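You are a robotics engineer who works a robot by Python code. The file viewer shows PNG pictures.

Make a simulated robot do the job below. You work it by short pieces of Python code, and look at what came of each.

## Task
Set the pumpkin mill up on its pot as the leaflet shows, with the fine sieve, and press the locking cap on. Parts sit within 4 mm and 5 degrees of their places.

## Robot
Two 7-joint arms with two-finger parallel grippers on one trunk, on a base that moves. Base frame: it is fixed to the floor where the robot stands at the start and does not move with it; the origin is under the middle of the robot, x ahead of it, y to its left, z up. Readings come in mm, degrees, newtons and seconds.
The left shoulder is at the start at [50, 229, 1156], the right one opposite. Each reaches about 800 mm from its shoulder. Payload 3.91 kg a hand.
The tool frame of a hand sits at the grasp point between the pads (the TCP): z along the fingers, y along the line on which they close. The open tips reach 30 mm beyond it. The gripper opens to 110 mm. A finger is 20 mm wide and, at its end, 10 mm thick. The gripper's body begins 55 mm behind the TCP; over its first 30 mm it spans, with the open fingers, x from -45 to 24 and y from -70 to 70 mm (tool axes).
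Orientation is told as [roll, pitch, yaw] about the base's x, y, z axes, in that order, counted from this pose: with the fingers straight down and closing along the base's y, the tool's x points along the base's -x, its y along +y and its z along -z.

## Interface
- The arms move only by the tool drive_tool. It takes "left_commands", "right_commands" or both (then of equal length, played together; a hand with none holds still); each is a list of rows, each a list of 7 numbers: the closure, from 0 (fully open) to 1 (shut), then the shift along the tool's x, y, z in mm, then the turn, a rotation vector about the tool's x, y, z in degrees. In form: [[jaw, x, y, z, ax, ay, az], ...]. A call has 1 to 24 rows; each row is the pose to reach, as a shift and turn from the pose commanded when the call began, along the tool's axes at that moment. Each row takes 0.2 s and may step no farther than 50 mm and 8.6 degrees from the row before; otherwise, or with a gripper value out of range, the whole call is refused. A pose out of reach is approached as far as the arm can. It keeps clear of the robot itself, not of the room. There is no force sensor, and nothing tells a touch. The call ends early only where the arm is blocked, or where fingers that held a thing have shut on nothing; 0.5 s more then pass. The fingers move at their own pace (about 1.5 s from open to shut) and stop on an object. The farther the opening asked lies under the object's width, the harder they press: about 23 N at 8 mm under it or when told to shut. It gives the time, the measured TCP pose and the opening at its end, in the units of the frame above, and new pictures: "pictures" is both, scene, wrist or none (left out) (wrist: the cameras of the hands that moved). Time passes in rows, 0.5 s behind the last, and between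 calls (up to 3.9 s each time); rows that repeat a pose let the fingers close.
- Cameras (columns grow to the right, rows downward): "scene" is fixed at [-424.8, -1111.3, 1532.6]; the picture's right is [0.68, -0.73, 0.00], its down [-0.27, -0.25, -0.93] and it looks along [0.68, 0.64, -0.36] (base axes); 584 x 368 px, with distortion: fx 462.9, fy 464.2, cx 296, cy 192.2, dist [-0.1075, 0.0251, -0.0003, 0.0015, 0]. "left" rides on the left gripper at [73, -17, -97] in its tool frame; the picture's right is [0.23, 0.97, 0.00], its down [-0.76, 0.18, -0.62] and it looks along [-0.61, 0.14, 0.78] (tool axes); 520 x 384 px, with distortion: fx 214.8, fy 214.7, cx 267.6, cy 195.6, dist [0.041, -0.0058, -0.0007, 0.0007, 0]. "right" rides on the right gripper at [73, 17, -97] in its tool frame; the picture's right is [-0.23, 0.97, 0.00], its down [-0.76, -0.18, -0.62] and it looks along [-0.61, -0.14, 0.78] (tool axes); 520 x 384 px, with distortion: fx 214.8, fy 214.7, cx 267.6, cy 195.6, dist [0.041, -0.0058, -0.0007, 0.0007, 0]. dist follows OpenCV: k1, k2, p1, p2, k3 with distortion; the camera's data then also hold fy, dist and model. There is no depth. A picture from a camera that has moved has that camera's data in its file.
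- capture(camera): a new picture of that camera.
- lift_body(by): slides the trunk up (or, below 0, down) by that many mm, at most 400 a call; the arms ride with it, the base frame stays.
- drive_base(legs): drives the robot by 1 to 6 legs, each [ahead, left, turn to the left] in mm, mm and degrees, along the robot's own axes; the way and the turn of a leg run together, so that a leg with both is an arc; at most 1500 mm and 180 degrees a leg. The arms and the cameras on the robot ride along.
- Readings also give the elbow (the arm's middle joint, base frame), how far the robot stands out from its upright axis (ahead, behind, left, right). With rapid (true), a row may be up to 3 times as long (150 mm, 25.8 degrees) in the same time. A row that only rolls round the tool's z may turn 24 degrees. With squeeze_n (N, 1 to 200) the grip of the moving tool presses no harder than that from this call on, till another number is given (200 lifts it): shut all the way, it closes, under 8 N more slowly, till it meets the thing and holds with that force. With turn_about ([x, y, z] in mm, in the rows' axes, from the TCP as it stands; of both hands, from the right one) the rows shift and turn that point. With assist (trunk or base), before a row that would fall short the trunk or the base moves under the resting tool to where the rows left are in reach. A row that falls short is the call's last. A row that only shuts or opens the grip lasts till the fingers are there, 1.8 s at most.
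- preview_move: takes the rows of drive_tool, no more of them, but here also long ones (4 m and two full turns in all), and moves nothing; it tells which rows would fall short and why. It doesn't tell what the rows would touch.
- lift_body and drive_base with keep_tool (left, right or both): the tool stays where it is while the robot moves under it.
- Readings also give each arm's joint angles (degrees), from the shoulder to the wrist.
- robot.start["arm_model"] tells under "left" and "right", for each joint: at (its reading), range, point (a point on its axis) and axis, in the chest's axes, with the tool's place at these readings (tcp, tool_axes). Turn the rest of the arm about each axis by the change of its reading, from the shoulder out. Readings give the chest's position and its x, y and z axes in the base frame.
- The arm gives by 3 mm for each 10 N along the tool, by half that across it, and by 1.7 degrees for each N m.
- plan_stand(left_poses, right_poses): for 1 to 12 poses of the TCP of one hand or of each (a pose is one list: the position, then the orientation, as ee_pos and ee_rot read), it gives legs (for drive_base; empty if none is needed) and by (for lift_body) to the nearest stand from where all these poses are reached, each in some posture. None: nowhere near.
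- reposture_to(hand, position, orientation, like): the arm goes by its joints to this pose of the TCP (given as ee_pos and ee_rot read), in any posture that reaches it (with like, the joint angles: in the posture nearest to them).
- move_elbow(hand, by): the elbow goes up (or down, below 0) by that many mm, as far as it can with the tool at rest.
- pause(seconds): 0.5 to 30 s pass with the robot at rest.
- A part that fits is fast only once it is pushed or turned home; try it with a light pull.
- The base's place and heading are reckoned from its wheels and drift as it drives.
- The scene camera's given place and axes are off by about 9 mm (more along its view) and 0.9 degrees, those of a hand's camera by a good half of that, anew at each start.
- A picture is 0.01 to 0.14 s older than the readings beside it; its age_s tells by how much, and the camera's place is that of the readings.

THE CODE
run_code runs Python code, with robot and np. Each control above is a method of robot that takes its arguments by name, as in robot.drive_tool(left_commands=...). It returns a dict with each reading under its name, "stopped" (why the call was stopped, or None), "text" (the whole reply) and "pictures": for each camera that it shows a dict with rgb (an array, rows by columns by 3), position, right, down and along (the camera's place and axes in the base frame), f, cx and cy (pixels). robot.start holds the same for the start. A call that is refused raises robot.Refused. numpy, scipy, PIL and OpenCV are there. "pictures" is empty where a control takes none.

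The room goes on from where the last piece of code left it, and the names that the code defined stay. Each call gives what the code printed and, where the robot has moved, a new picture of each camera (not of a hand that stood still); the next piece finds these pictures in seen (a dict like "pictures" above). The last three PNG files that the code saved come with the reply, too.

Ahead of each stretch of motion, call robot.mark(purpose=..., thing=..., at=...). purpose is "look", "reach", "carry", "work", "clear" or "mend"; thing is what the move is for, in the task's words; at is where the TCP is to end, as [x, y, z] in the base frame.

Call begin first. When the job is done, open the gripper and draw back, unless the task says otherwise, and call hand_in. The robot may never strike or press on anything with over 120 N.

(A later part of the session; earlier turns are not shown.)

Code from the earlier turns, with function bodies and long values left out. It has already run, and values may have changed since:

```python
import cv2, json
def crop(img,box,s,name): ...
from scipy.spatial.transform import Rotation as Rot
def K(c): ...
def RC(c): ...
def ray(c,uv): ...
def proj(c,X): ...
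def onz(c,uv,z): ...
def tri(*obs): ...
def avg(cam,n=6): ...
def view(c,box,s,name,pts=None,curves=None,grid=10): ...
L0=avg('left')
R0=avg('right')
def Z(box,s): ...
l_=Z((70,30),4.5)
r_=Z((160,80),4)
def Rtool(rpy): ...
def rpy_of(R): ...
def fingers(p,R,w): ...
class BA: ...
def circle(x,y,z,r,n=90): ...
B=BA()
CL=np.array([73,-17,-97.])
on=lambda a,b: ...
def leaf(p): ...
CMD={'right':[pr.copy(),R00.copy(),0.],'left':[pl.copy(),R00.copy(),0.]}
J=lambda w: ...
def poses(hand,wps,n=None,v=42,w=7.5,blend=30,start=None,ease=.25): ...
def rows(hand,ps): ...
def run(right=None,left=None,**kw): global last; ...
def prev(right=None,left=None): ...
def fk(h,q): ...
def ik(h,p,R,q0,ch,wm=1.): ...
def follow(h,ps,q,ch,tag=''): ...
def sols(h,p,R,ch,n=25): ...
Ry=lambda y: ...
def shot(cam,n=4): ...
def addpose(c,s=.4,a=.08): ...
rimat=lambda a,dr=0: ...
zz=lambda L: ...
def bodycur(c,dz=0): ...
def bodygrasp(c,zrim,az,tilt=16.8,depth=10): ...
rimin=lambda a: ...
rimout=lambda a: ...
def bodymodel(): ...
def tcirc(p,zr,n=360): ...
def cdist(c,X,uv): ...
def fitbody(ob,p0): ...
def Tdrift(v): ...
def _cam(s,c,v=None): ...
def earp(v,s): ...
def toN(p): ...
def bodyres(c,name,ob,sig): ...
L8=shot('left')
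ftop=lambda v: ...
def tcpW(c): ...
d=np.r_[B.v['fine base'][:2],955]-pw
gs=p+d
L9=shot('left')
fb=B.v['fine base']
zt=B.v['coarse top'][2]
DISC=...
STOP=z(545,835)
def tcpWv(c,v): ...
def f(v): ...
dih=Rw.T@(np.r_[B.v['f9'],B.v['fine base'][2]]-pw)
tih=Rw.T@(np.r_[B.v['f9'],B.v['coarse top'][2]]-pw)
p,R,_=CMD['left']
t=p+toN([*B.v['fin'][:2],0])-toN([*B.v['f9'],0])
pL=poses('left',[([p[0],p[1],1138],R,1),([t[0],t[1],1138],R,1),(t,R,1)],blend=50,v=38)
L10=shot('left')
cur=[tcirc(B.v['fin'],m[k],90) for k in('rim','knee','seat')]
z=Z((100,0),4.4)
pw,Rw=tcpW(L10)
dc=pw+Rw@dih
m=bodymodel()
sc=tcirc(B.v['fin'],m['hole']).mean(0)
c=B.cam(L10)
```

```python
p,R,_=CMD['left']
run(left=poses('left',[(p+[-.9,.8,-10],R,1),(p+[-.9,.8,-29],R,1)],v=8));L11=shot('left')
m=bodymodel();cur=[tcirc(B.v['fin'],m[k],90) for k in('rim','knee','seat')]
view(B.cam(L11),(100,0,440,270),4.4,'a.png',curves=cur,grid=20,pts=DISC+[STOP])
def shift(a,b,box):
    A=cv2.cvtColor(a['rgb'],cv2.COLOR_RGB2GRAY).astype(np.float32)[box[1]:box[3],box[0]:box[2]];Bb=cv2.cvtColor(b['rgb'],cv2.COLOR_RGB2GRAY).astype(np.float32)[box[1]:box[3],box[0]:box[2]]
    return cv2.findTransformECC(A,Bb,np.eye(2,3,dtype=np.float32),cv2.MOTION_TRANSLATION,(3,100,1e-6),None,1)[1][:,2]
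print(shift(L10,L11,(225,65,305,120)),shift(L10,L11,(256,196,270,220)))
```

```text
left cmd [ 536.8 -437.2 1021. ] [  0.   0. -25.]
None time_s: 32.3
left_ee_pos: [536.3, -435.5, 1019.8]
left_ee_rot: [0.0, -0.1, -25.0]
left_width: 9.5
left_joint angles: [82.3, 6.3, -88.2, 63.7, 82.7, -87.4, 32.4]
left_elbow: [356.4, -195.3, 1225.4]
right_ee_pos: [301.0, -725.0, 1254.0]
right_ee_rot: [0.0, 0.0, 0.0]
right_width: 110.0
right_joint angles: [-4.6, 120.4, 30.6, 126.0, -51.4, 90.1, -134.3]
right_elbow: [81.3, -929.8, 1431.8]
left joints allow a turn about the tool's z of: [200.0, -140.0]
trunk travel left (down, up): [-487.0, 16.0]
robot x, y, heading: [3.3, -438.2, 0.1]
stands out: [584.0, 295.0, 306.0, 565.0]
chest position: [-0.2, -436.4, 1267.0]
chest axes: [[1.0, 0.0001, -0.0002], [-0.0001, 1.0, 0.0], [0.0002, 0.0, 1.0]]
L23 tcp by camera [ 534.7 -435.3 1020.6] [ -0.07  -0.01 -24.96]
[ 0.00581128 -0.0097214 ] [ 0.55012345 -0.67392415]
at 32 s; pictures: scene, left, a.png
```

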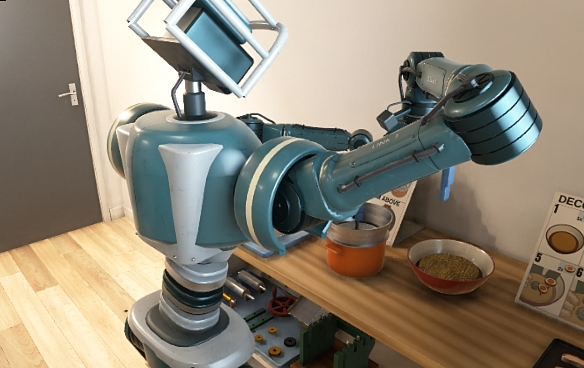

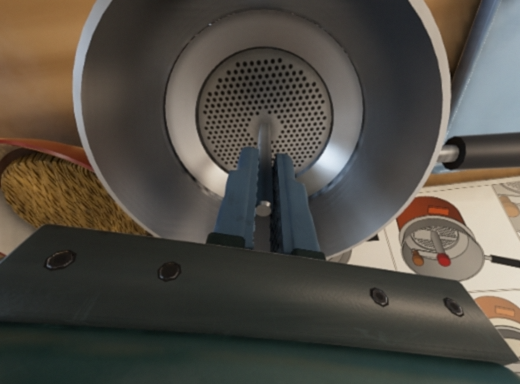

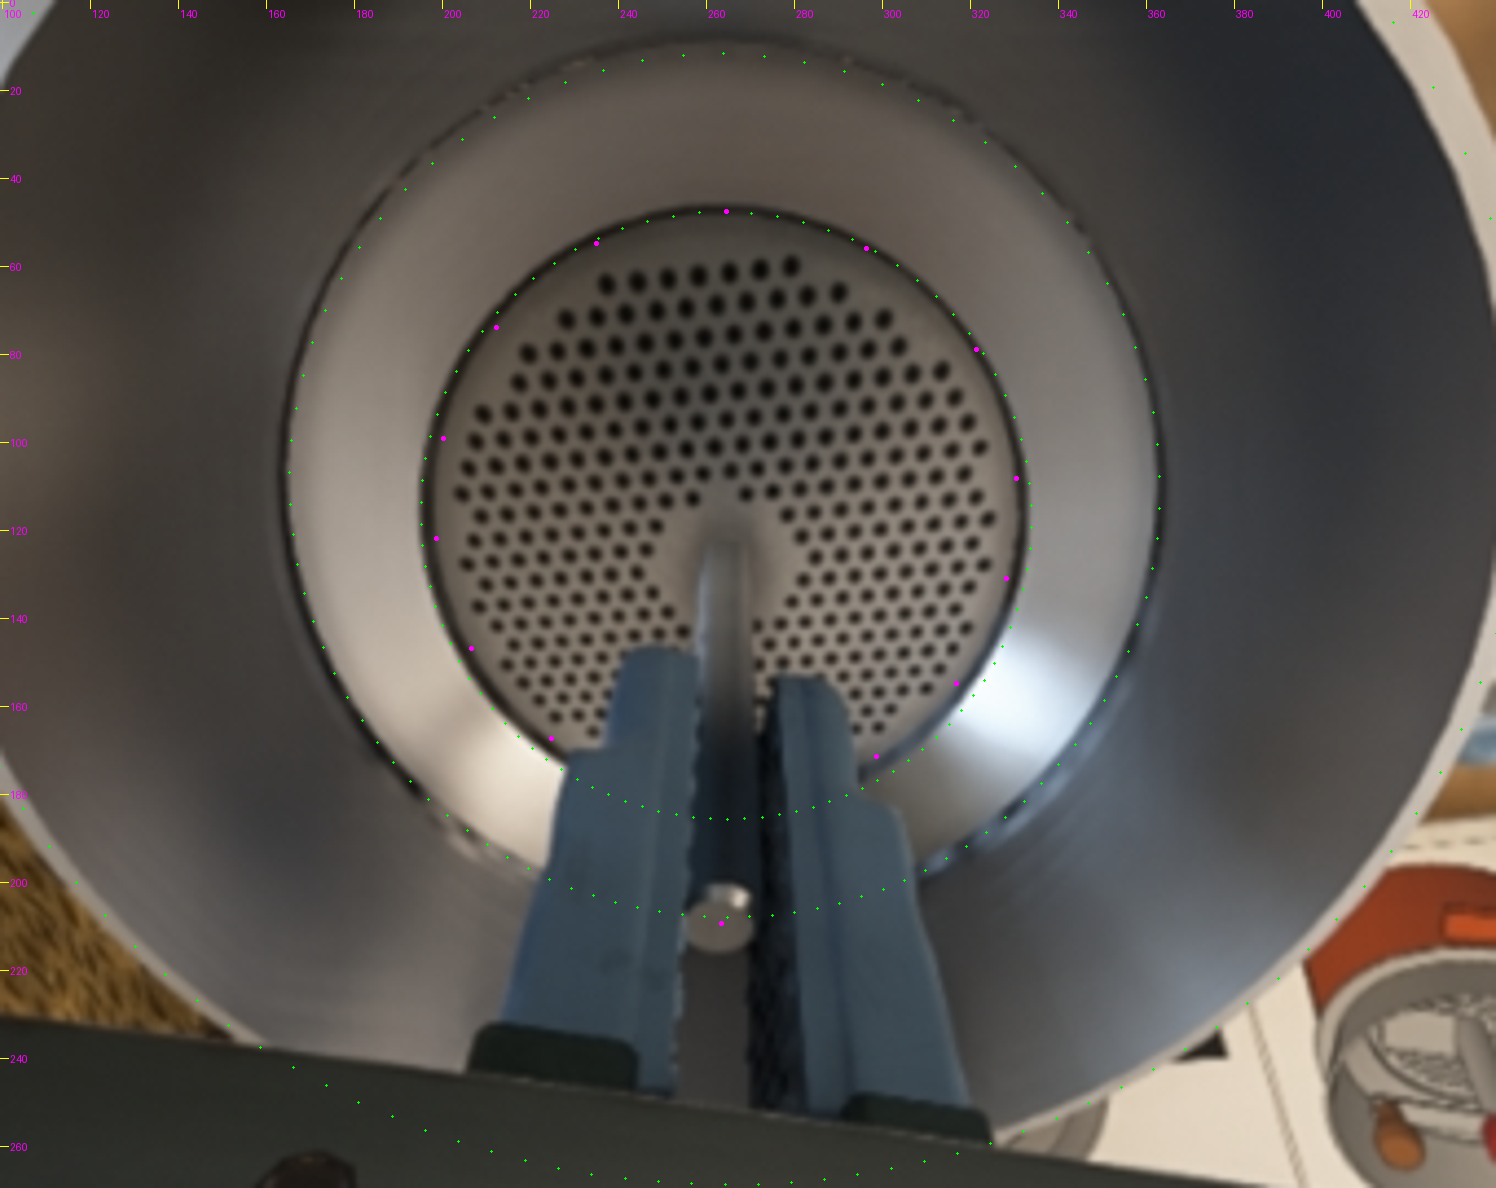

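```python
p,R,_=CMD['left']
robot.mark(purpose='clear',thing='fine sieve',at=(p+[0,0,62]).round().tolist())
run(left=[[p,R,J(36)]]+poses('left',[(p+[0,0,62],R,J(44))],start=[p,R,J(36)],v=30));L12=shot('left');R12=shot('right')
view(B.cam(L12),(100,0,440,270),4.4,'a.png',curves=cur+[circle(*B.v['fin'][:2],1033.5,4,12)],grid=20)
view(B.cam(R12),(350,80,520,240),6,'b.png',curves=[circle(*B.v['fin'][:2],1033.5,4,12)])
tb=B.v['tube top'];kn=B.v['knob'];caz=np.degrees(np.arctan2(*(kn-tb)[1::-1]));print(tb,kn,caz)
cg=toN([tb[0],tb[1],tb[2]-8])+[1,-1,0];p=CMD['left'][0]
pL=poses('left',[([cg[0]+8,cg[1]-35,1080],None,None),(cg+[0,0,85],None,J(44))],n=24,blend=45)
t=np.linspace(0,1,25)[1:];u=np.interp(t,[0,1/24,23/24,1],[0,.6/23.2,22.6/23.2,1])
for a,b in zip(pL,u): a[1]=Ry(-25+(caz-360+25)*b)
prev(left=pL);prev(left=pL[2::3]+[[cg,pL[-1][1],0]])
```

```text
left cmd [ 536.8 -437.2 1083. ] [  0.   0. -25.]
None time_s: 34.4
left_ee_pos: [534.9, -436.6, 1082.6]
left_ee_rot: [0.0, -0.2, -25.0]
left_width: 44.1
left_joint angles: [88.1, 6.6, -85.7, 64.9, 86.4, -92.8, 33.1]
left_elbow: [359.5, -192.7, 1257.4]
right_ee_pos: [300.8, -725.0, 1253.9]
right_ee_rot: [0.0, 0.0, 0.0]
right_width: 110.0
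right_joint angles: [-4.6, 120.4, 30.6, 126.0, -51.4, 90.1, -134.3]
right_elbow: [81.3, -929.8, 1431.8]
left joints allow a turn about the tool's z of: [200.0, -140.0]
trunk travel left (down, up): [-487.0, 16.0]
robot x, y, heading: [3.3, -438.2, 0.1]
stands out: [584.0, 295.0, 309.0, 565.0]
chest position: [-0.2, -436.4, 1267.0]
chest axes: [[1.0, 0.0001, -0.0001], [-0.0001, 1.0, 0.0], [0.0001, 0.0, 1.0]]
L24 tcp by camera [ 536.1 -436.4 1082.9] [ -0.04  -0.02 -24.98]
R25 tcp by camera [ 301.8 -724.2 1255.3] [ 0.03  0.04 -0.12]
[ 472.25642909 -146.62042805  950.4347077 ] [ 411.29022735 -120.44014954  982.32321803] 156.7602103603937
every row is in reach
every row is in reach
at 34 s; pictures: scene, left, a.png, b.png
```

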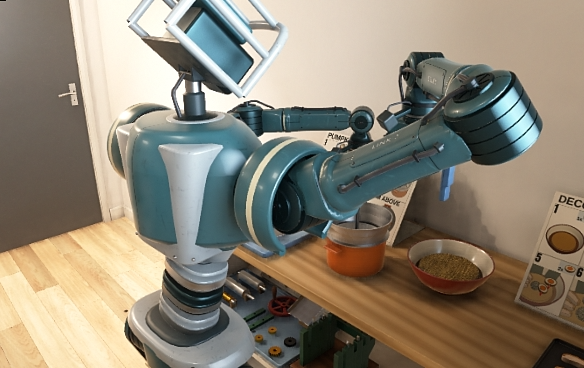

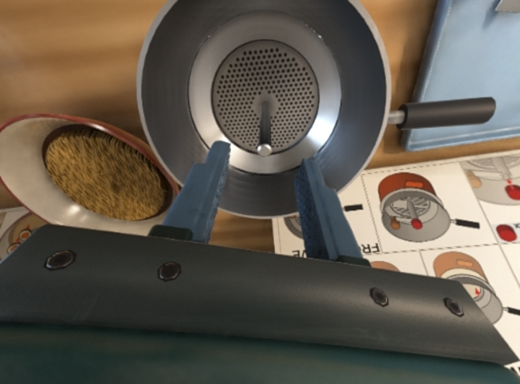

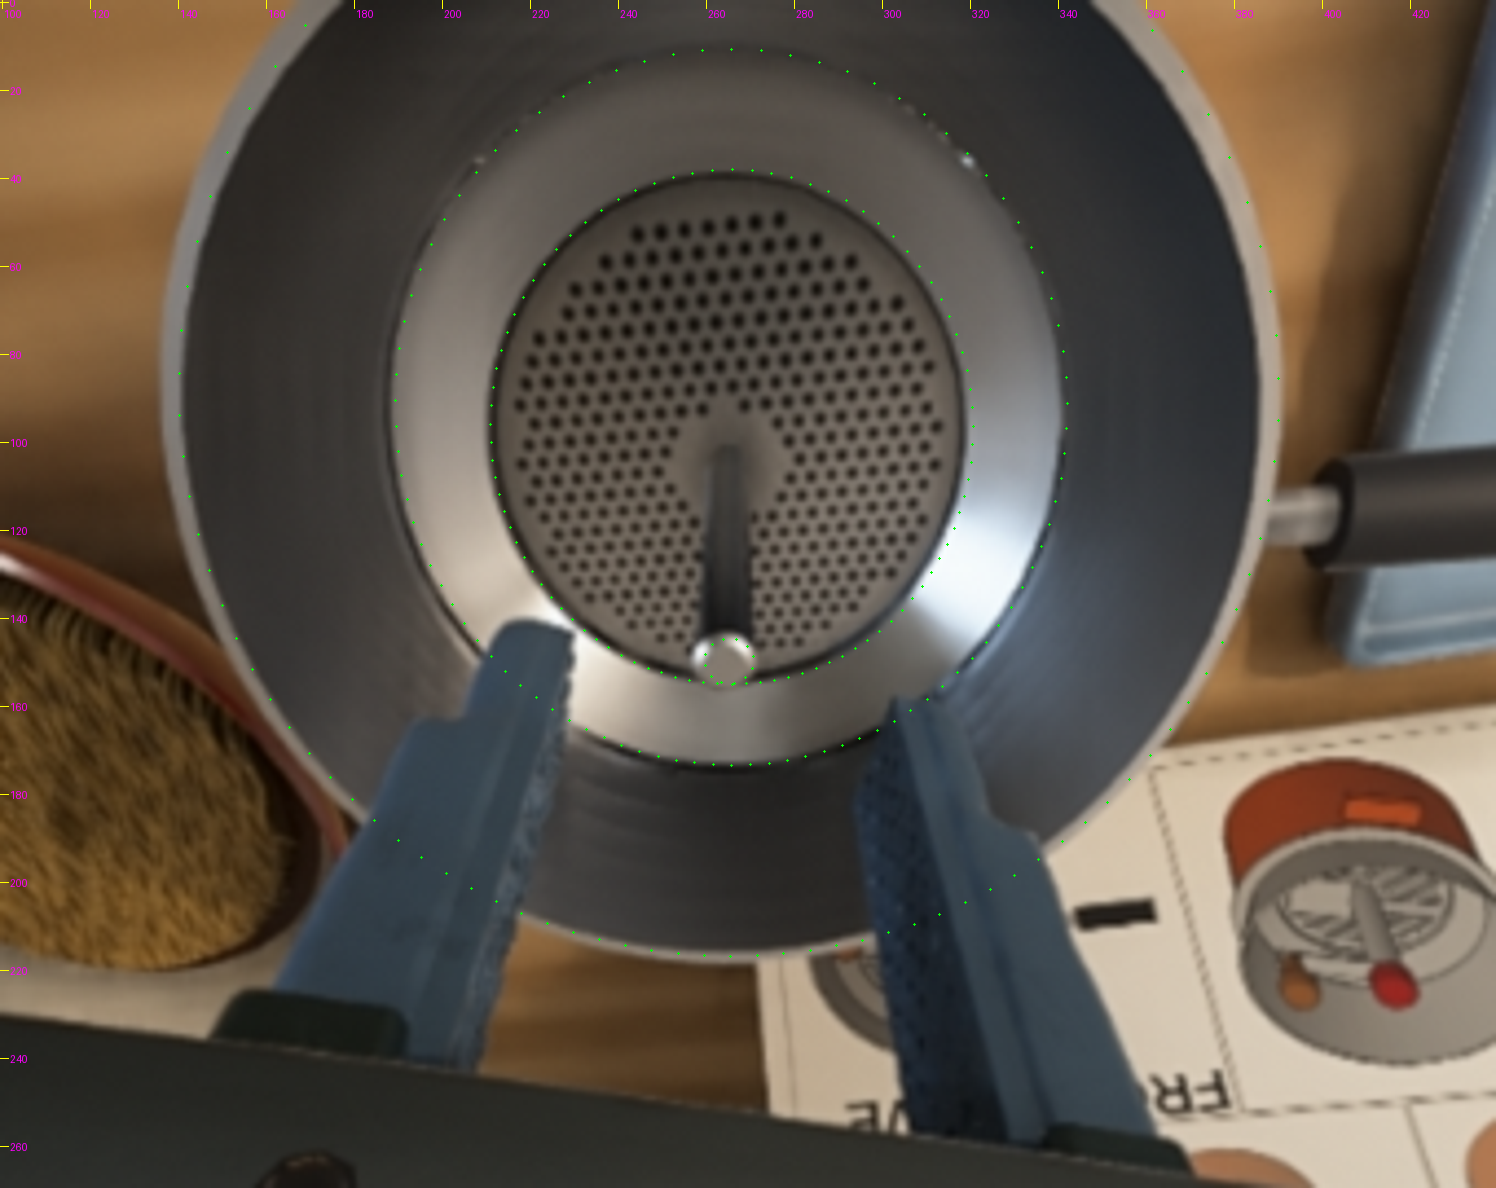

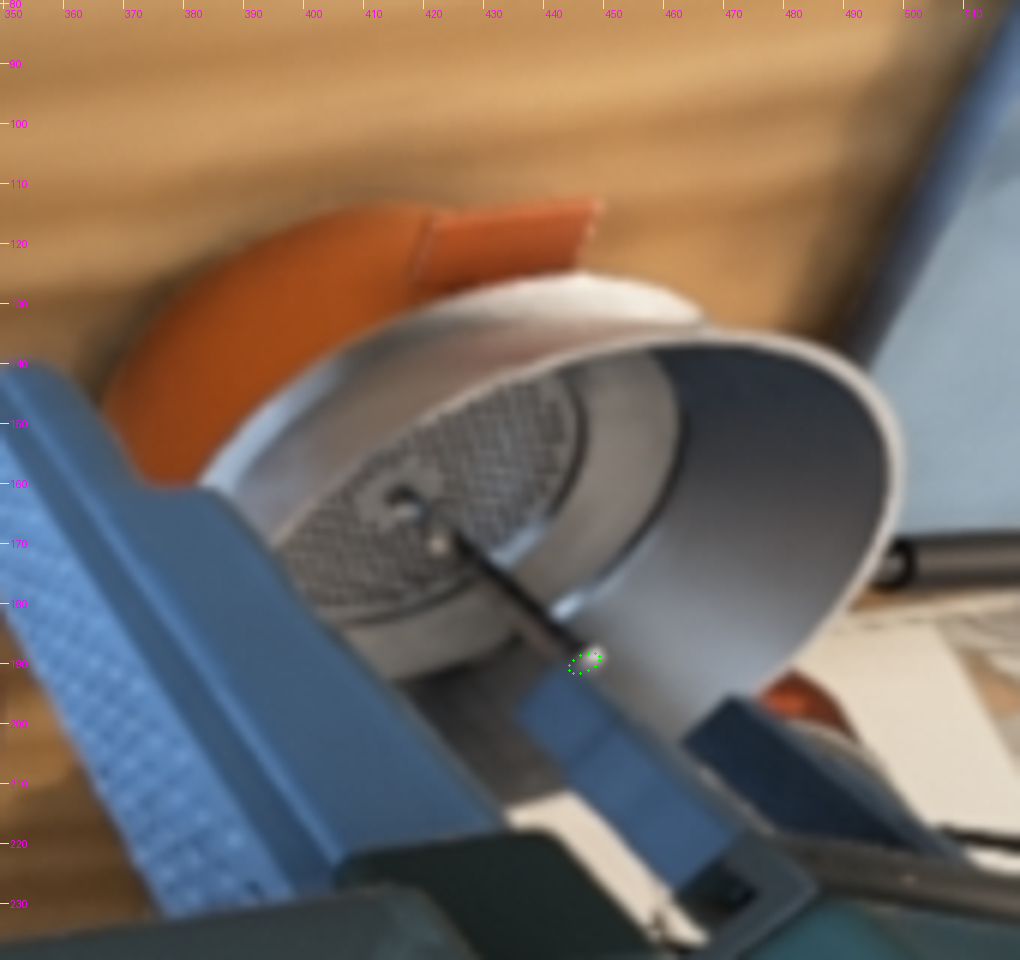

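```python
addpose(L12,.9,.1);z=Z((100,0),4.4)
bodyres(L12,'fin',[('rimin',zz([(335,5),(260,110),(205,250),(182,400),(200,530),(260,670),(340,780),(600,932),(730,950),(850,938),(1100,795),(1200,640),(1255,470),(1255,330),(1220,180),(1165,65),(1120,5)])),
('rimout',zz([(302,5),(232,110),(180,250),(162,400),(178,530),(240,670),(330,792),(600,947),(730,964),(850,952),(1110,805),(1215,648),(1275,470),(1278,330),(1245,180),(1195,65),(1152,5)])),
('knee',zz([(395,450),(420,560),(470,640),(620,750),(730,766),(830,750),(1000,620),(1050,500),(1058,380)])),
('seat',zz([(730,170),(610,203),(525,295),(490,420),(515,545),(620,658),(800,672),(890,617),(950,520),(967,410),(935,290),(850,203)]))],.8)
B.var('sv',[536.5,-431.5,927.5])
stop=lambda v:np.r_[v['sv'][:2],v['sv'][2]+v['coarse top'][2]-v['coarse base'][2]]
B.circ(L12,'sv',zz([(730,180),(615,210),(533,300),(498,420),(521,540),(625,649),(800,662),(885,608),(942,518),(958,410),(928,295),(845,210)]),.8,fn=lambda v:[*v['sv'],*v['disc']])
B.pt(L12,'stop',z(724,664),.4,fn=stop)
B.res['finlevel']=lambda v:v['fin'][3:]/.1
robot.mark(purpose='reach',thing='crank',at=cg.round().tolist())
run(left=pL);L13=shot('left')
view(B.cam(L13),(100,0,440,270),4.4,'a.png',curves=[circle(*tb,9,24),circle(tb[0],tb[1],859,9,24),circle(*kn,13,24)],grid=20)
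```

```text
left cmd [ 474.4 -151.7 1027.4] [  0.    0.  156.8]
None time_s: 39.6
left_ee_pos: [472.9, -151.3, 1026.0]
left_ee_rot: [0.0, 0.1, 156.5]
left_width: 44.1
left_joint angles: [82.2, 55.8, -88.5, 98.1, 84.9, -85.6, -161.1]
left_elbow: [237.3, 38.3, 1241.5]
right_ee_pos: [300.8, -725.0, 1254.0]
right_ee_rot: [0.0, 0.0, 0.0]
right_width: 110.0
right_joint angles: [-4.6, 120.4, 30.6, 126.0, -51.4, 90.1, -134.3]
right_elbow: [81.3, -929.8, 1431.8]
left joints allow a turn about the tool's z of: [10.0, -330.0]
trunk travel left (down, up): [-487.0, 16.0]
robot x, y, heading: [3.3, -438.2, 0.1]
stands out: [571.0, 295.0, 537.0, 565.0]
chest position: [-0.3, -436.4, 1267.1]
chest axes: [[1.0, 0.0001, 0.0], [-0.0001, 1.0, 0.0001], [0.0, -0.0001, 1.0]]
L26 tcp by camera [ 472.7 -149.3 1028. ] [ -0.1    0.15 156.5 ]
at 40 s; pictures: scene, left, a.png
```

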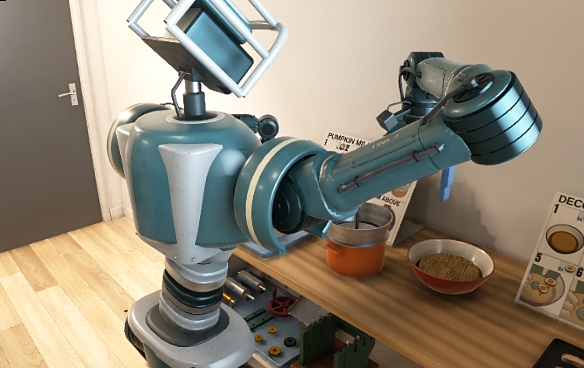

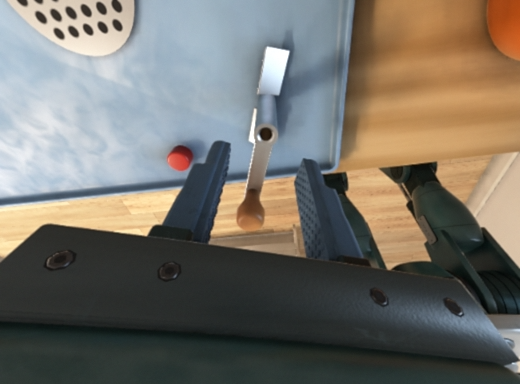

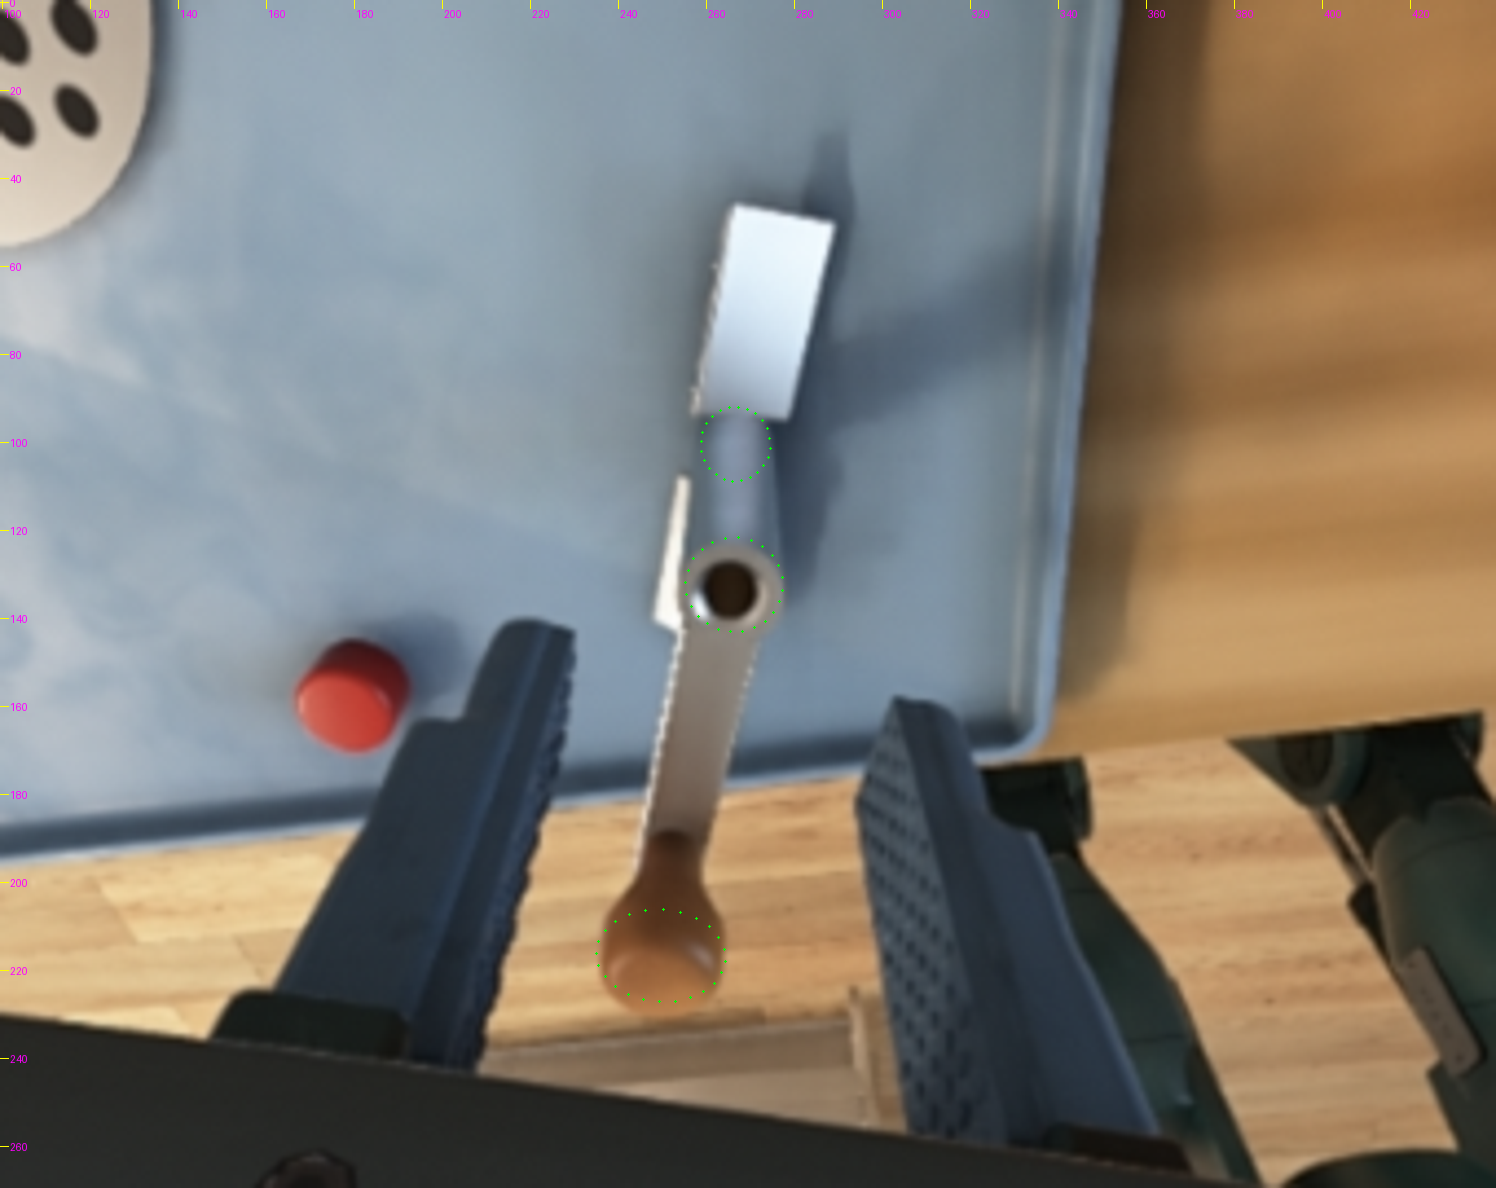

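```python
addpose(L13,.9,.1);z=Z((100,0),4.4)
B.pt(L13,'tube top',z(730,591.5),.4);B.pt(L13,'captop',z(348,711),.6)
B.circ(L13,'cd',zz([(152,10),(147,100),(120,175),(70,225),(10,246)]),.7,fn=lambda v:[*v['coarse base'],*v['disc']])
B.solve(show=['cam_l','drift','fin','sv','pose_L2','tube','cap','knob','coarse'])
tb=B.v['tube top'];pw,Rw=tcpW(L13);d=tb-[0,0,7]-pw;print(d)
p,R,_=CMD['left'];gc=p+d
robot.mark(purpose='reach',thing='crank',at=gc.round().tolist())
run(left=poses('left',[(gc,R,J(38))],v=25)+[[gc,R,J(38)],[gc,R,1.]]);L14=shot('left')
view(B.cam(L14),(190,30,350,270),5.5,'a.png',curves=[circle(*tb,9.7,24),circle(tb[0],tb[1],859,9.7,24)],grid=10)
```

```text
cam_left [ 2.16 -0.34  6.54 -0.19 -0.    0.24] +- [0.3 0.5 1.  0.1 0.1 0.1]
captop [426.41 -25.1  877.7 ] +- [0.7 0.8 1.4]
coarse base [598.48   1.89 862.33] +- [0.8 0.7 1.2]
coarse top [598.29   2.05 968.06] +- [0.8 0.7 1. ]
fine base [ 604.18 -151.92  862.11] +- [0.9 0.7 1.1]
tube top [ 472.01 -146.31  950.88] +- [0.8 0.8 1.3]
knob [ 411.27 -120.35  982.47] +- [1.4 1.1 2.1]
fing [ 9.23 56.13 30.32] +- [0.2 0.3 0.7]
drift [0.42 1.7  0.28] +- [1.  1.5 0.1]
fin [ 536.6  -431.67 1006.45   -0.05    0.02] +- [1.2 1.  1.1 0.1 0.1]
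pose_L20 [-0.11  0.36  0.11  0.02 -0.03  0.01] +- [0.7 0.7 0.6 0.1 0.1 0.1]
pose_L21 [ 0.21 -1.29 -0.57  0.   -0.02 -0.02] +- [0.6 0.7 0.6 0.1 0.1 0.1]
pose_L24 [0.34 0.28 0.28 0.08 0.03 0.  ] +- [0.6 0.6 0.6 0.1 0.1 0.1]
sv [ 537.11 -431.83  928.67] +- [1.3 1.  1.6]
pose_L26 [ 0.07 -0.38 -0.39 -0.03 -0.   -0.01] +- [0.7 0.7 0.8 0.1 0.1 0.1]
{'R0:coarse top': 1.5, 'L17:fd': 1.3}
[  0.28376836  -0.59907883 -83.70643173]
left cmd [ 474.7 -152.3  943.7] [  0.    0.  156.8]
None time_s: 41.9
left_ee_pos: [473.3, -150.5, 943.6]
left_ee_rot: [0.1, 0.0, 156.6]
left_width: 19.6
left_joint angles: [73.3, 53.1, -91.1, 93.2, 79.0, -76.2, -161.9]
left_elbow: [244.0, 26.1, 1208.7]
right_ee_pos: [300.8, -725.0, 1254.0]
right_ee_rot: [0.0, 0.0, 0.0]
right_width: 110.0
right_joint angles: [-4.6, 120.4, 30.6, 126.0, -51.4, 90.1, -134.3]
right_elbow: [81.3, -929.8, 1431.8]
left joints allow a turn about the tool's z of: [10.0, -330.0]
trunk travel left (down, up): [-487.0, 16.0]
robot x, y, heading: [3.3, -438.2, 0.1]
stands out: [572.0, 295.0, 527.0, 565.0]
chest position: [-0.3, -436.4, 1267.1]
chest axes: [[1.0, 0.0001, 0.0], [-0.0001, 1.0, 0.0], [0.0, 0.0, 1.0]]
L27 tcp by camera [ 472.7 -150.4  942.8] [  0.01   0.13 156.6 ]
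at 42 s; pictures: scene, left, a.png
```

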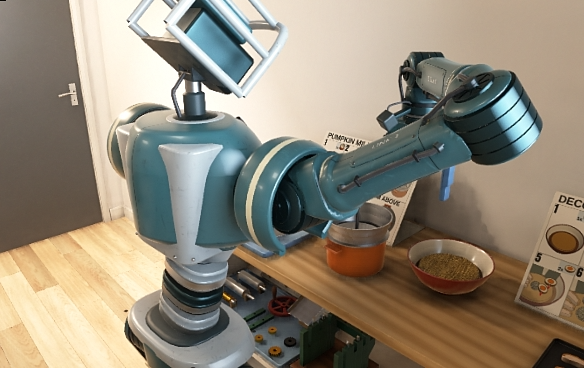

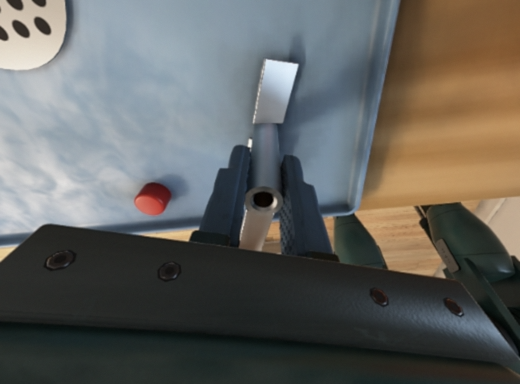

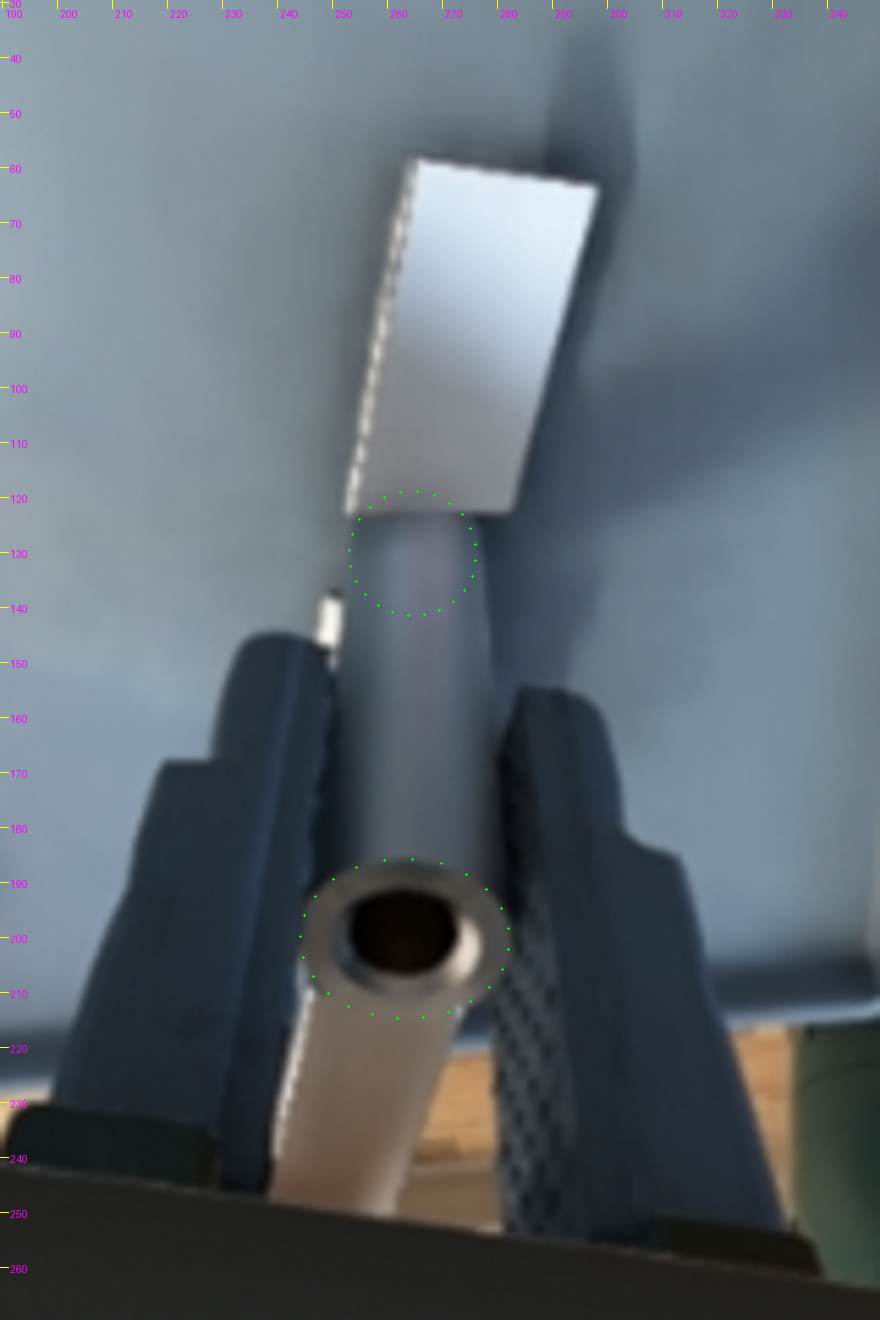

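```python
addpose(L14,.9,.1)
B.var('blade',[10,52,13,-82,6]);B.var('crot',[0,0,156.7]);B.var('c14',np.zeros(6),[.5,.5,.2,.2,.2,.7])
def bl(v,s,o,y):
    r0,r1,w,h,dz=v['blade'];return np.array([s*(r1 if o else r0),y*w,h+s*y*dz])
def crankR(a): return Rot.from_rotvec(np.radians([a[0],a[1],0]))*Rot.from_euler('z',a[2],degrees=True)
def cw(v,q,held=False):
    e=v['c14'] if held else np.zeros(6);return v['tube top']+e[:3]+crankR(v['crot']+e[3:]).apply(q)
z4=Z((100,0),4.4);z5=Z((190,30),5.5)
HB=[((-1,1,-1),z5(417,159)),((-1,1,1),z5(599,186)),((-1,0,1),z5(513,513)),((-1,0,-1),z5(356,514))]
for c,L in((L14,HB),(L13,[((-1,1,-1),z4(736,204)),((-1,1,1),z4(835,224)),((-1,0,1),z4(788,419)),((-1,0,-1),z4(698,414)),((1,0,-1),z4(679,477)),((1,1,-1),z4(655,619))]),
  (L0,[((1,1,1),l_(353,287)),((1,1,-1),l_(425,315)),((1,0,-1),l_(393,398)),((1,0,1),l_(325,372))]),(R0,[((1,1,-1),r_(841,236)),((-1,1,1),r_(711,404))]),(L8,[((-1,1,1),z4(500,29)),((-1,1,-1),z4(611,55))])):
    for k,uv in L: B.pt(c,'bl%d%d%d'%k,uv,.6,fn=lambda v,k=k,h=(c is L14):cw(v,bl(v,*k),h))
TT=z5(405,940);B.pt(L14,'tt',TT,.4,fn=lambda v:cw(v,np.zeros(3),True))
B.solve(show=['cam_l','drift','fin','sv','pose_L27','tube','cap','blade','crot','c14'])
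pw,Rw=tcpW(L14);top_h=Rw.T@(cw(B.v,np.zeros(3),True)-pw);bot_h=Rw.T@(cw(B.v,np.array([0,0,-92.]),True)-pw);print(top_h,bot_h,rpy_of(Rw))
```

```text
cam_left [ 2.19 -0.35  6.8  -0.18 -0.02  0.22] +- [0.3 0.5 0.9 0.1 0.1 0.1]
captop [426.59 -25.01 877.5 ] +- [0.7 0.8 1.3]
fine base [ 604.33 -151.74  861.96] +- [0.9 0.7 1.1]
tube top [ 472.01 -145.83  950.45] +- [0.8 0.7 1.2]
fing [ 9.22 56.1  30.34] +- [0.2 0.2 0.7]
drift [0.32 2.39 0.24] +- [1.  1.4 0.1]
fin [ 536.59 -431.42 1006.27   -0.05    0.02] +- [1.2 1.  1.1 0.1 0.1]
sv [ 537.03 -431.55  928.75] +- [1.2 1.  1.6]
pose_L27 [-0.1   0.16  0.07  0.04 -0.   -0.01] +- [0.7 0.6 0.7 0.1 0.1 0.1]
blade [  9.73  50.39  11.32 -80.41   7.  ] +- [0.3 0.3 0.2 1.1 0.6]
crot [ -0.55  -0.73 156.2 ] +- [0.2 0.4 0.3]
c14 [ 0.03 -0.05 -0.   -0.16  0.03  0.64] +- [0.5 0.5 0.2 0.2 0.2 0.5]
{'R0:coarse top': 1.6, 'L4:rimout': 1.3, 'L17:fd': 1.3}
[ 0.27074697 -0.05946575 -7.54044097] [ 1.56947613  0.59059179 84.45770903] [ -0.02828267   0.11787278 156.82670353]
at 42 s; pictures: none, as the robot has not moved
```

```python
B.res['crot0']=lambda v:v['crot'][:2]/.2
p,R,_=CMD['left'];Rc_=Ry(-96.8);bot_h=np.array([.7,.2,84.5])
print('cmd-actual at mill',[(c['cmd'][0]-tcpW(c)[0]).round(1) for c in (L10,L12)])
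offm=np.mean([c['cmd'][0]-tcpW(c)[0] for c in (L10,L12)],0)
t=stop(B.v)+[0,0,12]-Rc_@bot_h+offm;print(t)
pL=poses('left',[([p[0],p[1],990],R,1),([p[0],p[1],1152],None,1),([t[0],t[1],1152],Rc_,1),(t,Rc_,1)],blend=70,v=36);print(len(pL),np.array([a[0] for a in pL]).round().tolist())
txt=robot.preview_move(left_commands=rows('left',pL))['text'];print(txt)
if 'short' not in txt:
    robot.mark(purpose='carry',thing='crank',at=[round(t[0]),round(t[1]),1013])
    run(left=pL);L15=shot('left');R15=shot('right')
    m=bodymodel();cur=[tcirc(B.v['fin'],m[k],90) for k in('rim','knee','seat')]+[circle(*stop(B.v),4,12)]
    view(B.cam(L15),(150,0,390,230),5.5,'a.png',curves=cur,pts=[u for k,u in HB]+[TT])
    pw,Rw=tcpW(L15)
    view(B.cam(R15),(400,140,520,260),8,'b.png',curves=[circle(*stop(B.v),4,12),circle(*(pw+Rw@bot_h),10,24)])
```

```text
cmd-actual at mill [array([ 1.2, -6.2,  0.7]), array([ 0. , -5.9, -0.1])]
[ 537.37640119 -438.23966228 1131.17328379]
19 [[475.0, -152.0, 956.0], [475.0, -152.0, 984.0], [475.0, -152.0, 1014.0], [475.0, -152.0, 1044.0], [475.0, -152.0, 1073.0], [475.0, -154.0, 1101.0], [477.0, -161.0, 1123.0], [480.0, -174.0, 1139.0], [484.0, -194.0, 1149.0], [489.0, -219.0, 1152.0], [496.0, -248.0, 1152.0], [502.0, -277.0, 1152.0], [508.0, -306.0, 1152.0], [515.0, -335.0, 1152.0], [521.0, -363.0, 1152.0], [527.0, -392.0, 1152.0], [534.0, -421.0, 1152.0], [537.0, -438.0, 1142.0], [537.0, -438.0, 1131.0]]
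every row is in reach
left cmd [ 537.4 -438.2 1131.2] [  0.    0.  -96.8]
None time_s: 46.1
left_ee_pos: [535.5, -436.7, 1130.1]
left_ee_rot: [-0.1, 0.1, -96.6]
left_width: 19.6
left_joint angles: [94.1, 5.9, -86.1, 63.1, 91.7, -95.7, -39.2]
left_elbow: [358.1, -195.7, 1292.6]
right_ee_pos: [301.0, -724.7, 1254.1]
right_ee_rot: [0.0, 0.0, 0.0]
right_width: 110.0
right_joint angles: [-4.6, 120.4, 30.5, 126.0, -51.4, 90.0, -134.3]
right_elbow: [81.3, -928.5, 1432.4]
left joints allow a turn about the tool's z of: [130.0, -210.0]
trunk travel left (down, up): [-487.0, 16.0]
robot x, y, heading: [3.3, -438.2, 0.1]
stands out: [596.0, 295.0, 305.0, 565.0]
chest position: [-0.1, -436.2, 1267.3]
chest axes: [[1.0, 0.0001, -0.0002], [-0.0001, 1.0, -0.0002], [0.0002, 0.0002, 1.0]]
L28 tcp by camera [ 537.4 -436.1 1130. ] [ -0.08   0.14 -96.7 ]
R29 tcp by camera [ 302.  -724.  1255.5] [-0.    0.01 -0.11]
at 46 s; pictures: scene, left, a.png, b.png
```

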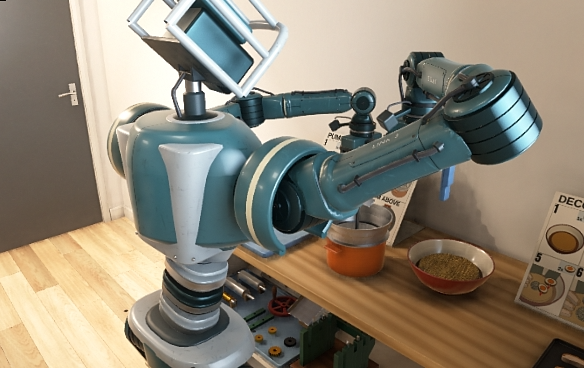

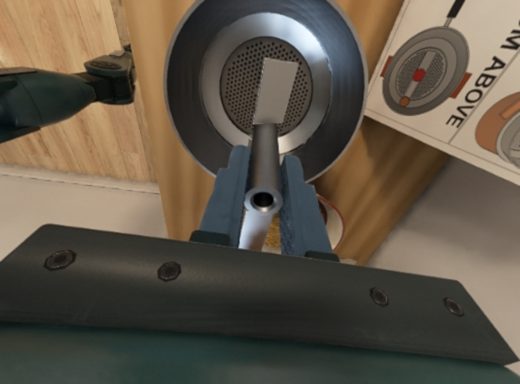

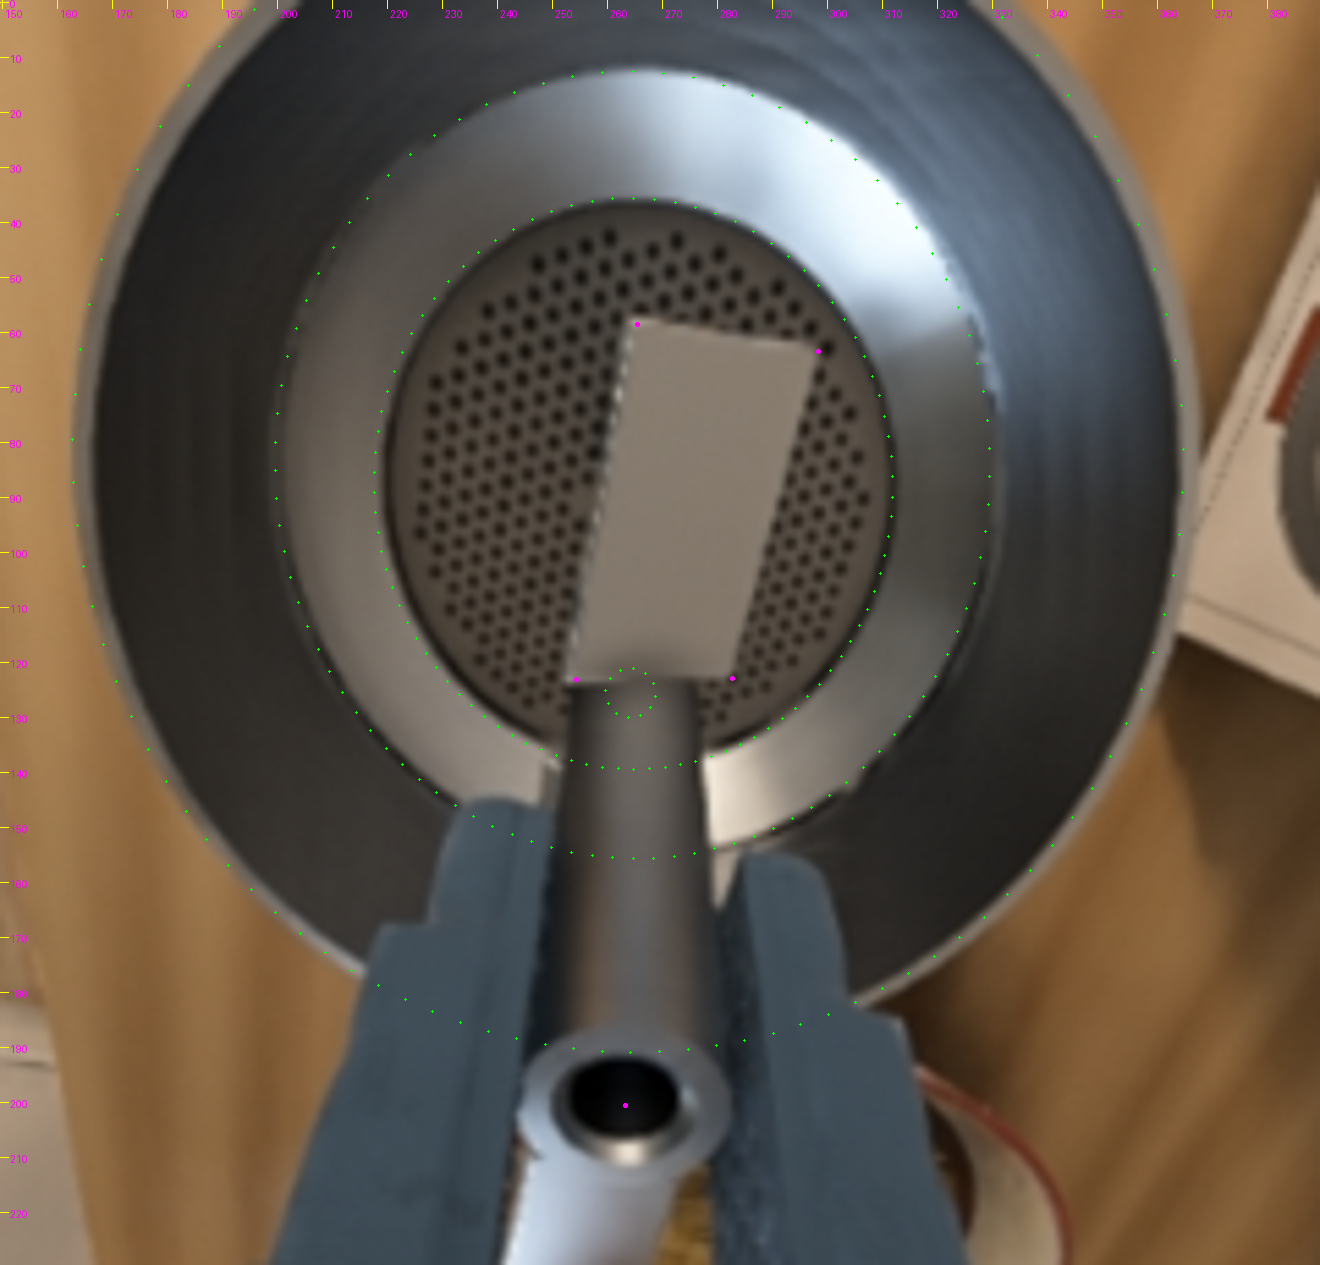

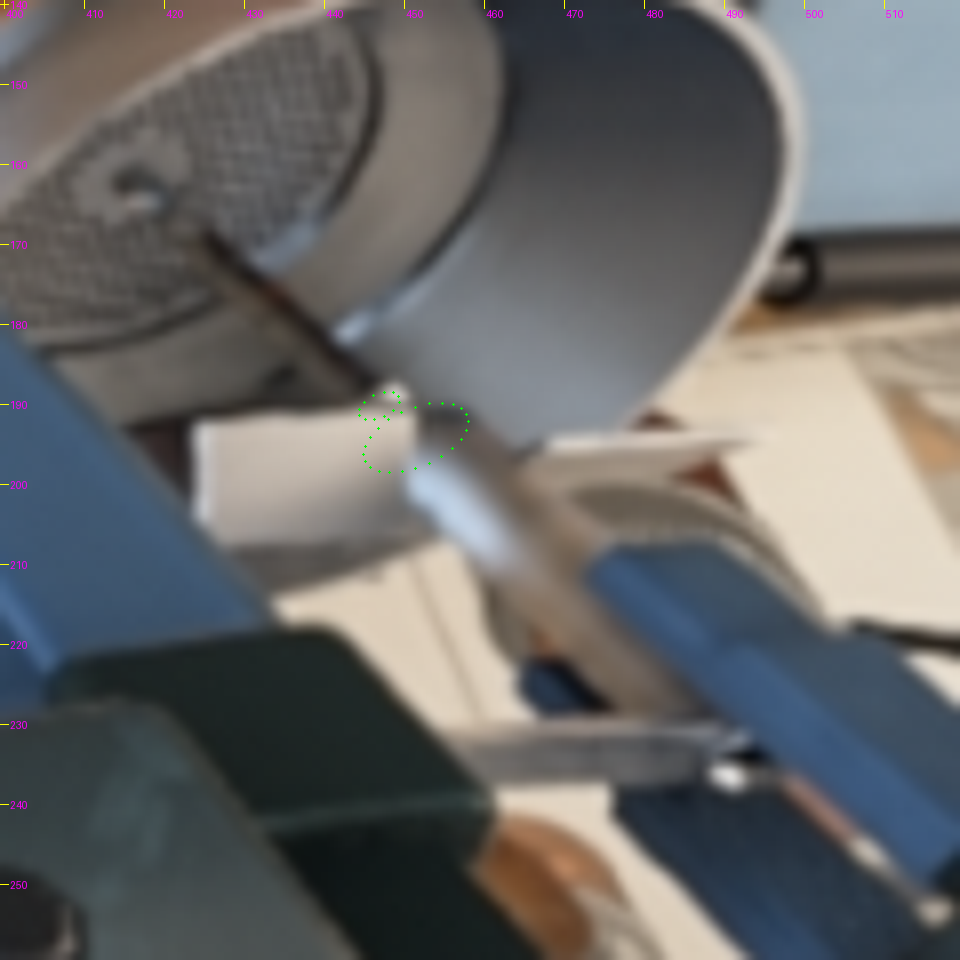

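```python
addpose(L15,.9,.1);addpose(R15,.9,.1);z=Z((150,0),5.5)
bodyres(L15,'fin',[('rimin',zz([(275,5),(200,105),(130,230),(97,390),(100,560),(150,730),(250,875),(360,960),(860,993),(980,905),(1090,770),(1160,600),(1177,440),(1155,290),(1095,150),(1030,58),(975,5)])),
('rimout',zz([(248,5),(175,105),(110,230),(77,390),(82,560),(135,740),(240,886),(360,976),(870,1005),(990,917),(1103,780),(1177,610),(1198,440),(1177,290),(1120,150),(1055,58),(1003,5)])),
('knee',zz([(640,66),(540,85),(450,135),(760,93),(870,167),(945,265),(995,400),(975,610),(900,745),(800,815),(720,845),(440,795),(350,700),(310,620)])),
('seat',zz([(635,197),(540,218),(450,287),(398,380),(383,480),(405,600),(470,705),(555,756),(710,753),(790,708),(860,615),(895,490),(878,375),(820,280),(735,218)]))],.8)
B.circ(L15,'sv',zz([(635,207),(545,227),(457,294),(407,383),(393,480),(414,597),(477,697),(555,746),(710,744),(785,699),(852,610),(887,490),(870,378),(813,286),(731,227)]),.8,fn=lambda v:[*v['sv'],*v['disc']])
B.var('c15',[537,-431.5,1138,0,0,-96.5])
c15=lambda v,q:v['c15'][:3]+crankR(v['c15'][3:]).apply(q)
HB2=[((-1,1,-1),z(636,319)),((-1,1,1),z(820,346)),((-1,0,1),z(732,676))]
for k,uv in HB2: B.pt(L15,'bl%d%d%d'%k,uv,.6,fn=lambda v,k=k:c15(v,bl(v,*k)))
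TT2=z(625,1108);B.pt(L15,'tt',TT2,.4,fn=lambda v:c15(v,np.zeros(3)))
def f(v):
    p1,R1_=tcpWv(L14,v);p2,R2_=tcpWv(L15,v);q=np.array([0,0,-18.])
    a=R1_.T@(cw(v,q,True)-p1);b=R2_.T@(c15(v,q)-p2);ax=R2_.T@crankR(v['c15'][3:]).apply([0,0,1]);return np.r_[(a-b)/.2,b[1]/.2,np.degrees(ax[1])/.15]
B.res['inhand']=f
z=Z((350,80),6)
bodyres(R15,'fin',[('rim',zz([(275,545),(350,473),(450,407),(560,360),(700,335),(800,348),(870,392),(895,470),(870,560)]))],.7)
z=Z((400,140),8)
for k,uv in[((1,1,1),z(209,422)),((1,1,-1),z(207,547)),((1,0,1),z(412,412)),((-1,1,1),z(752,431))][:0]: pass
B.solve(show=['cam_l','fin','sv','pose_L28','c15','crot','blade'])
bt=c15(B.v,np.array([0,0,-92.]));print('bottom',bt,'spindle',stop(B.v),tcpW(L15)[0])
blades=np.array([c15(B.v,bl(B.v,s,o,y)) for s in(-1,1) for o in(0,1) for y in(-1,1)])
tube=np.concatenate([c15(B.v,circle(0,0,h,10,24)) for h in(-92,-60,-30,0)])
view(B.cam(R15),(400,150,520,260),9,'b.png',curves=[circle(*stop(B.v),4,12),circle(*B.v['sv'],5,12),tube],pts=proj(B.cam(R15),blades))
```

```text
cam_left [ 2.31 -0.37  6.92 -0.18 -0.06  0.22] +- [0.3 0.5 0.9 0.1 0.1 0.1]
fine base [ 604.09 -151.78  862.  ] +- [0.8 0.7 1.1]
fing [ 9.22 56.09 30.36] +- [0.2 0.2 0.7]
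fin [ 536.87 -431.43 1006.01   -0.07    0.02] +- [1.1 0.9 1.  0.1 0.1]
sv [ 537.08 -431.64  928.93] +- [1.1 0.9 1.4]
blade [  9.75  50.47  11.38 -81.03   7.22] +- [0.3 0.3 0.1 1.  0.6]
crot [ -0.23  -0.23 156.16] +- [0.2 0.2 0.3]
pose_L28 [-0.42  0.06  0.75 -0.    0.01 -0.01] +- [0.6 0.6 0.6 0.1 0.1 0.1]
c15 [ 537.28 -430.99 1138.98    0.98   -0.12  -96.65] +- [1.1 1.1 1.2 0.4 0.2 0.5]
{'R0:coarse top': 1.6, 'L4:rimout': 1.4, 'L17:fd': 1.4}
bottom [ 537.4743229  -429.42109147 1046.99371112] spindle [ 537.08314857 -431.64115986 1034.43915316] [ 537.24584216 -431.54855159 1130.73949622]
at 46 s; pictures: b.png
```

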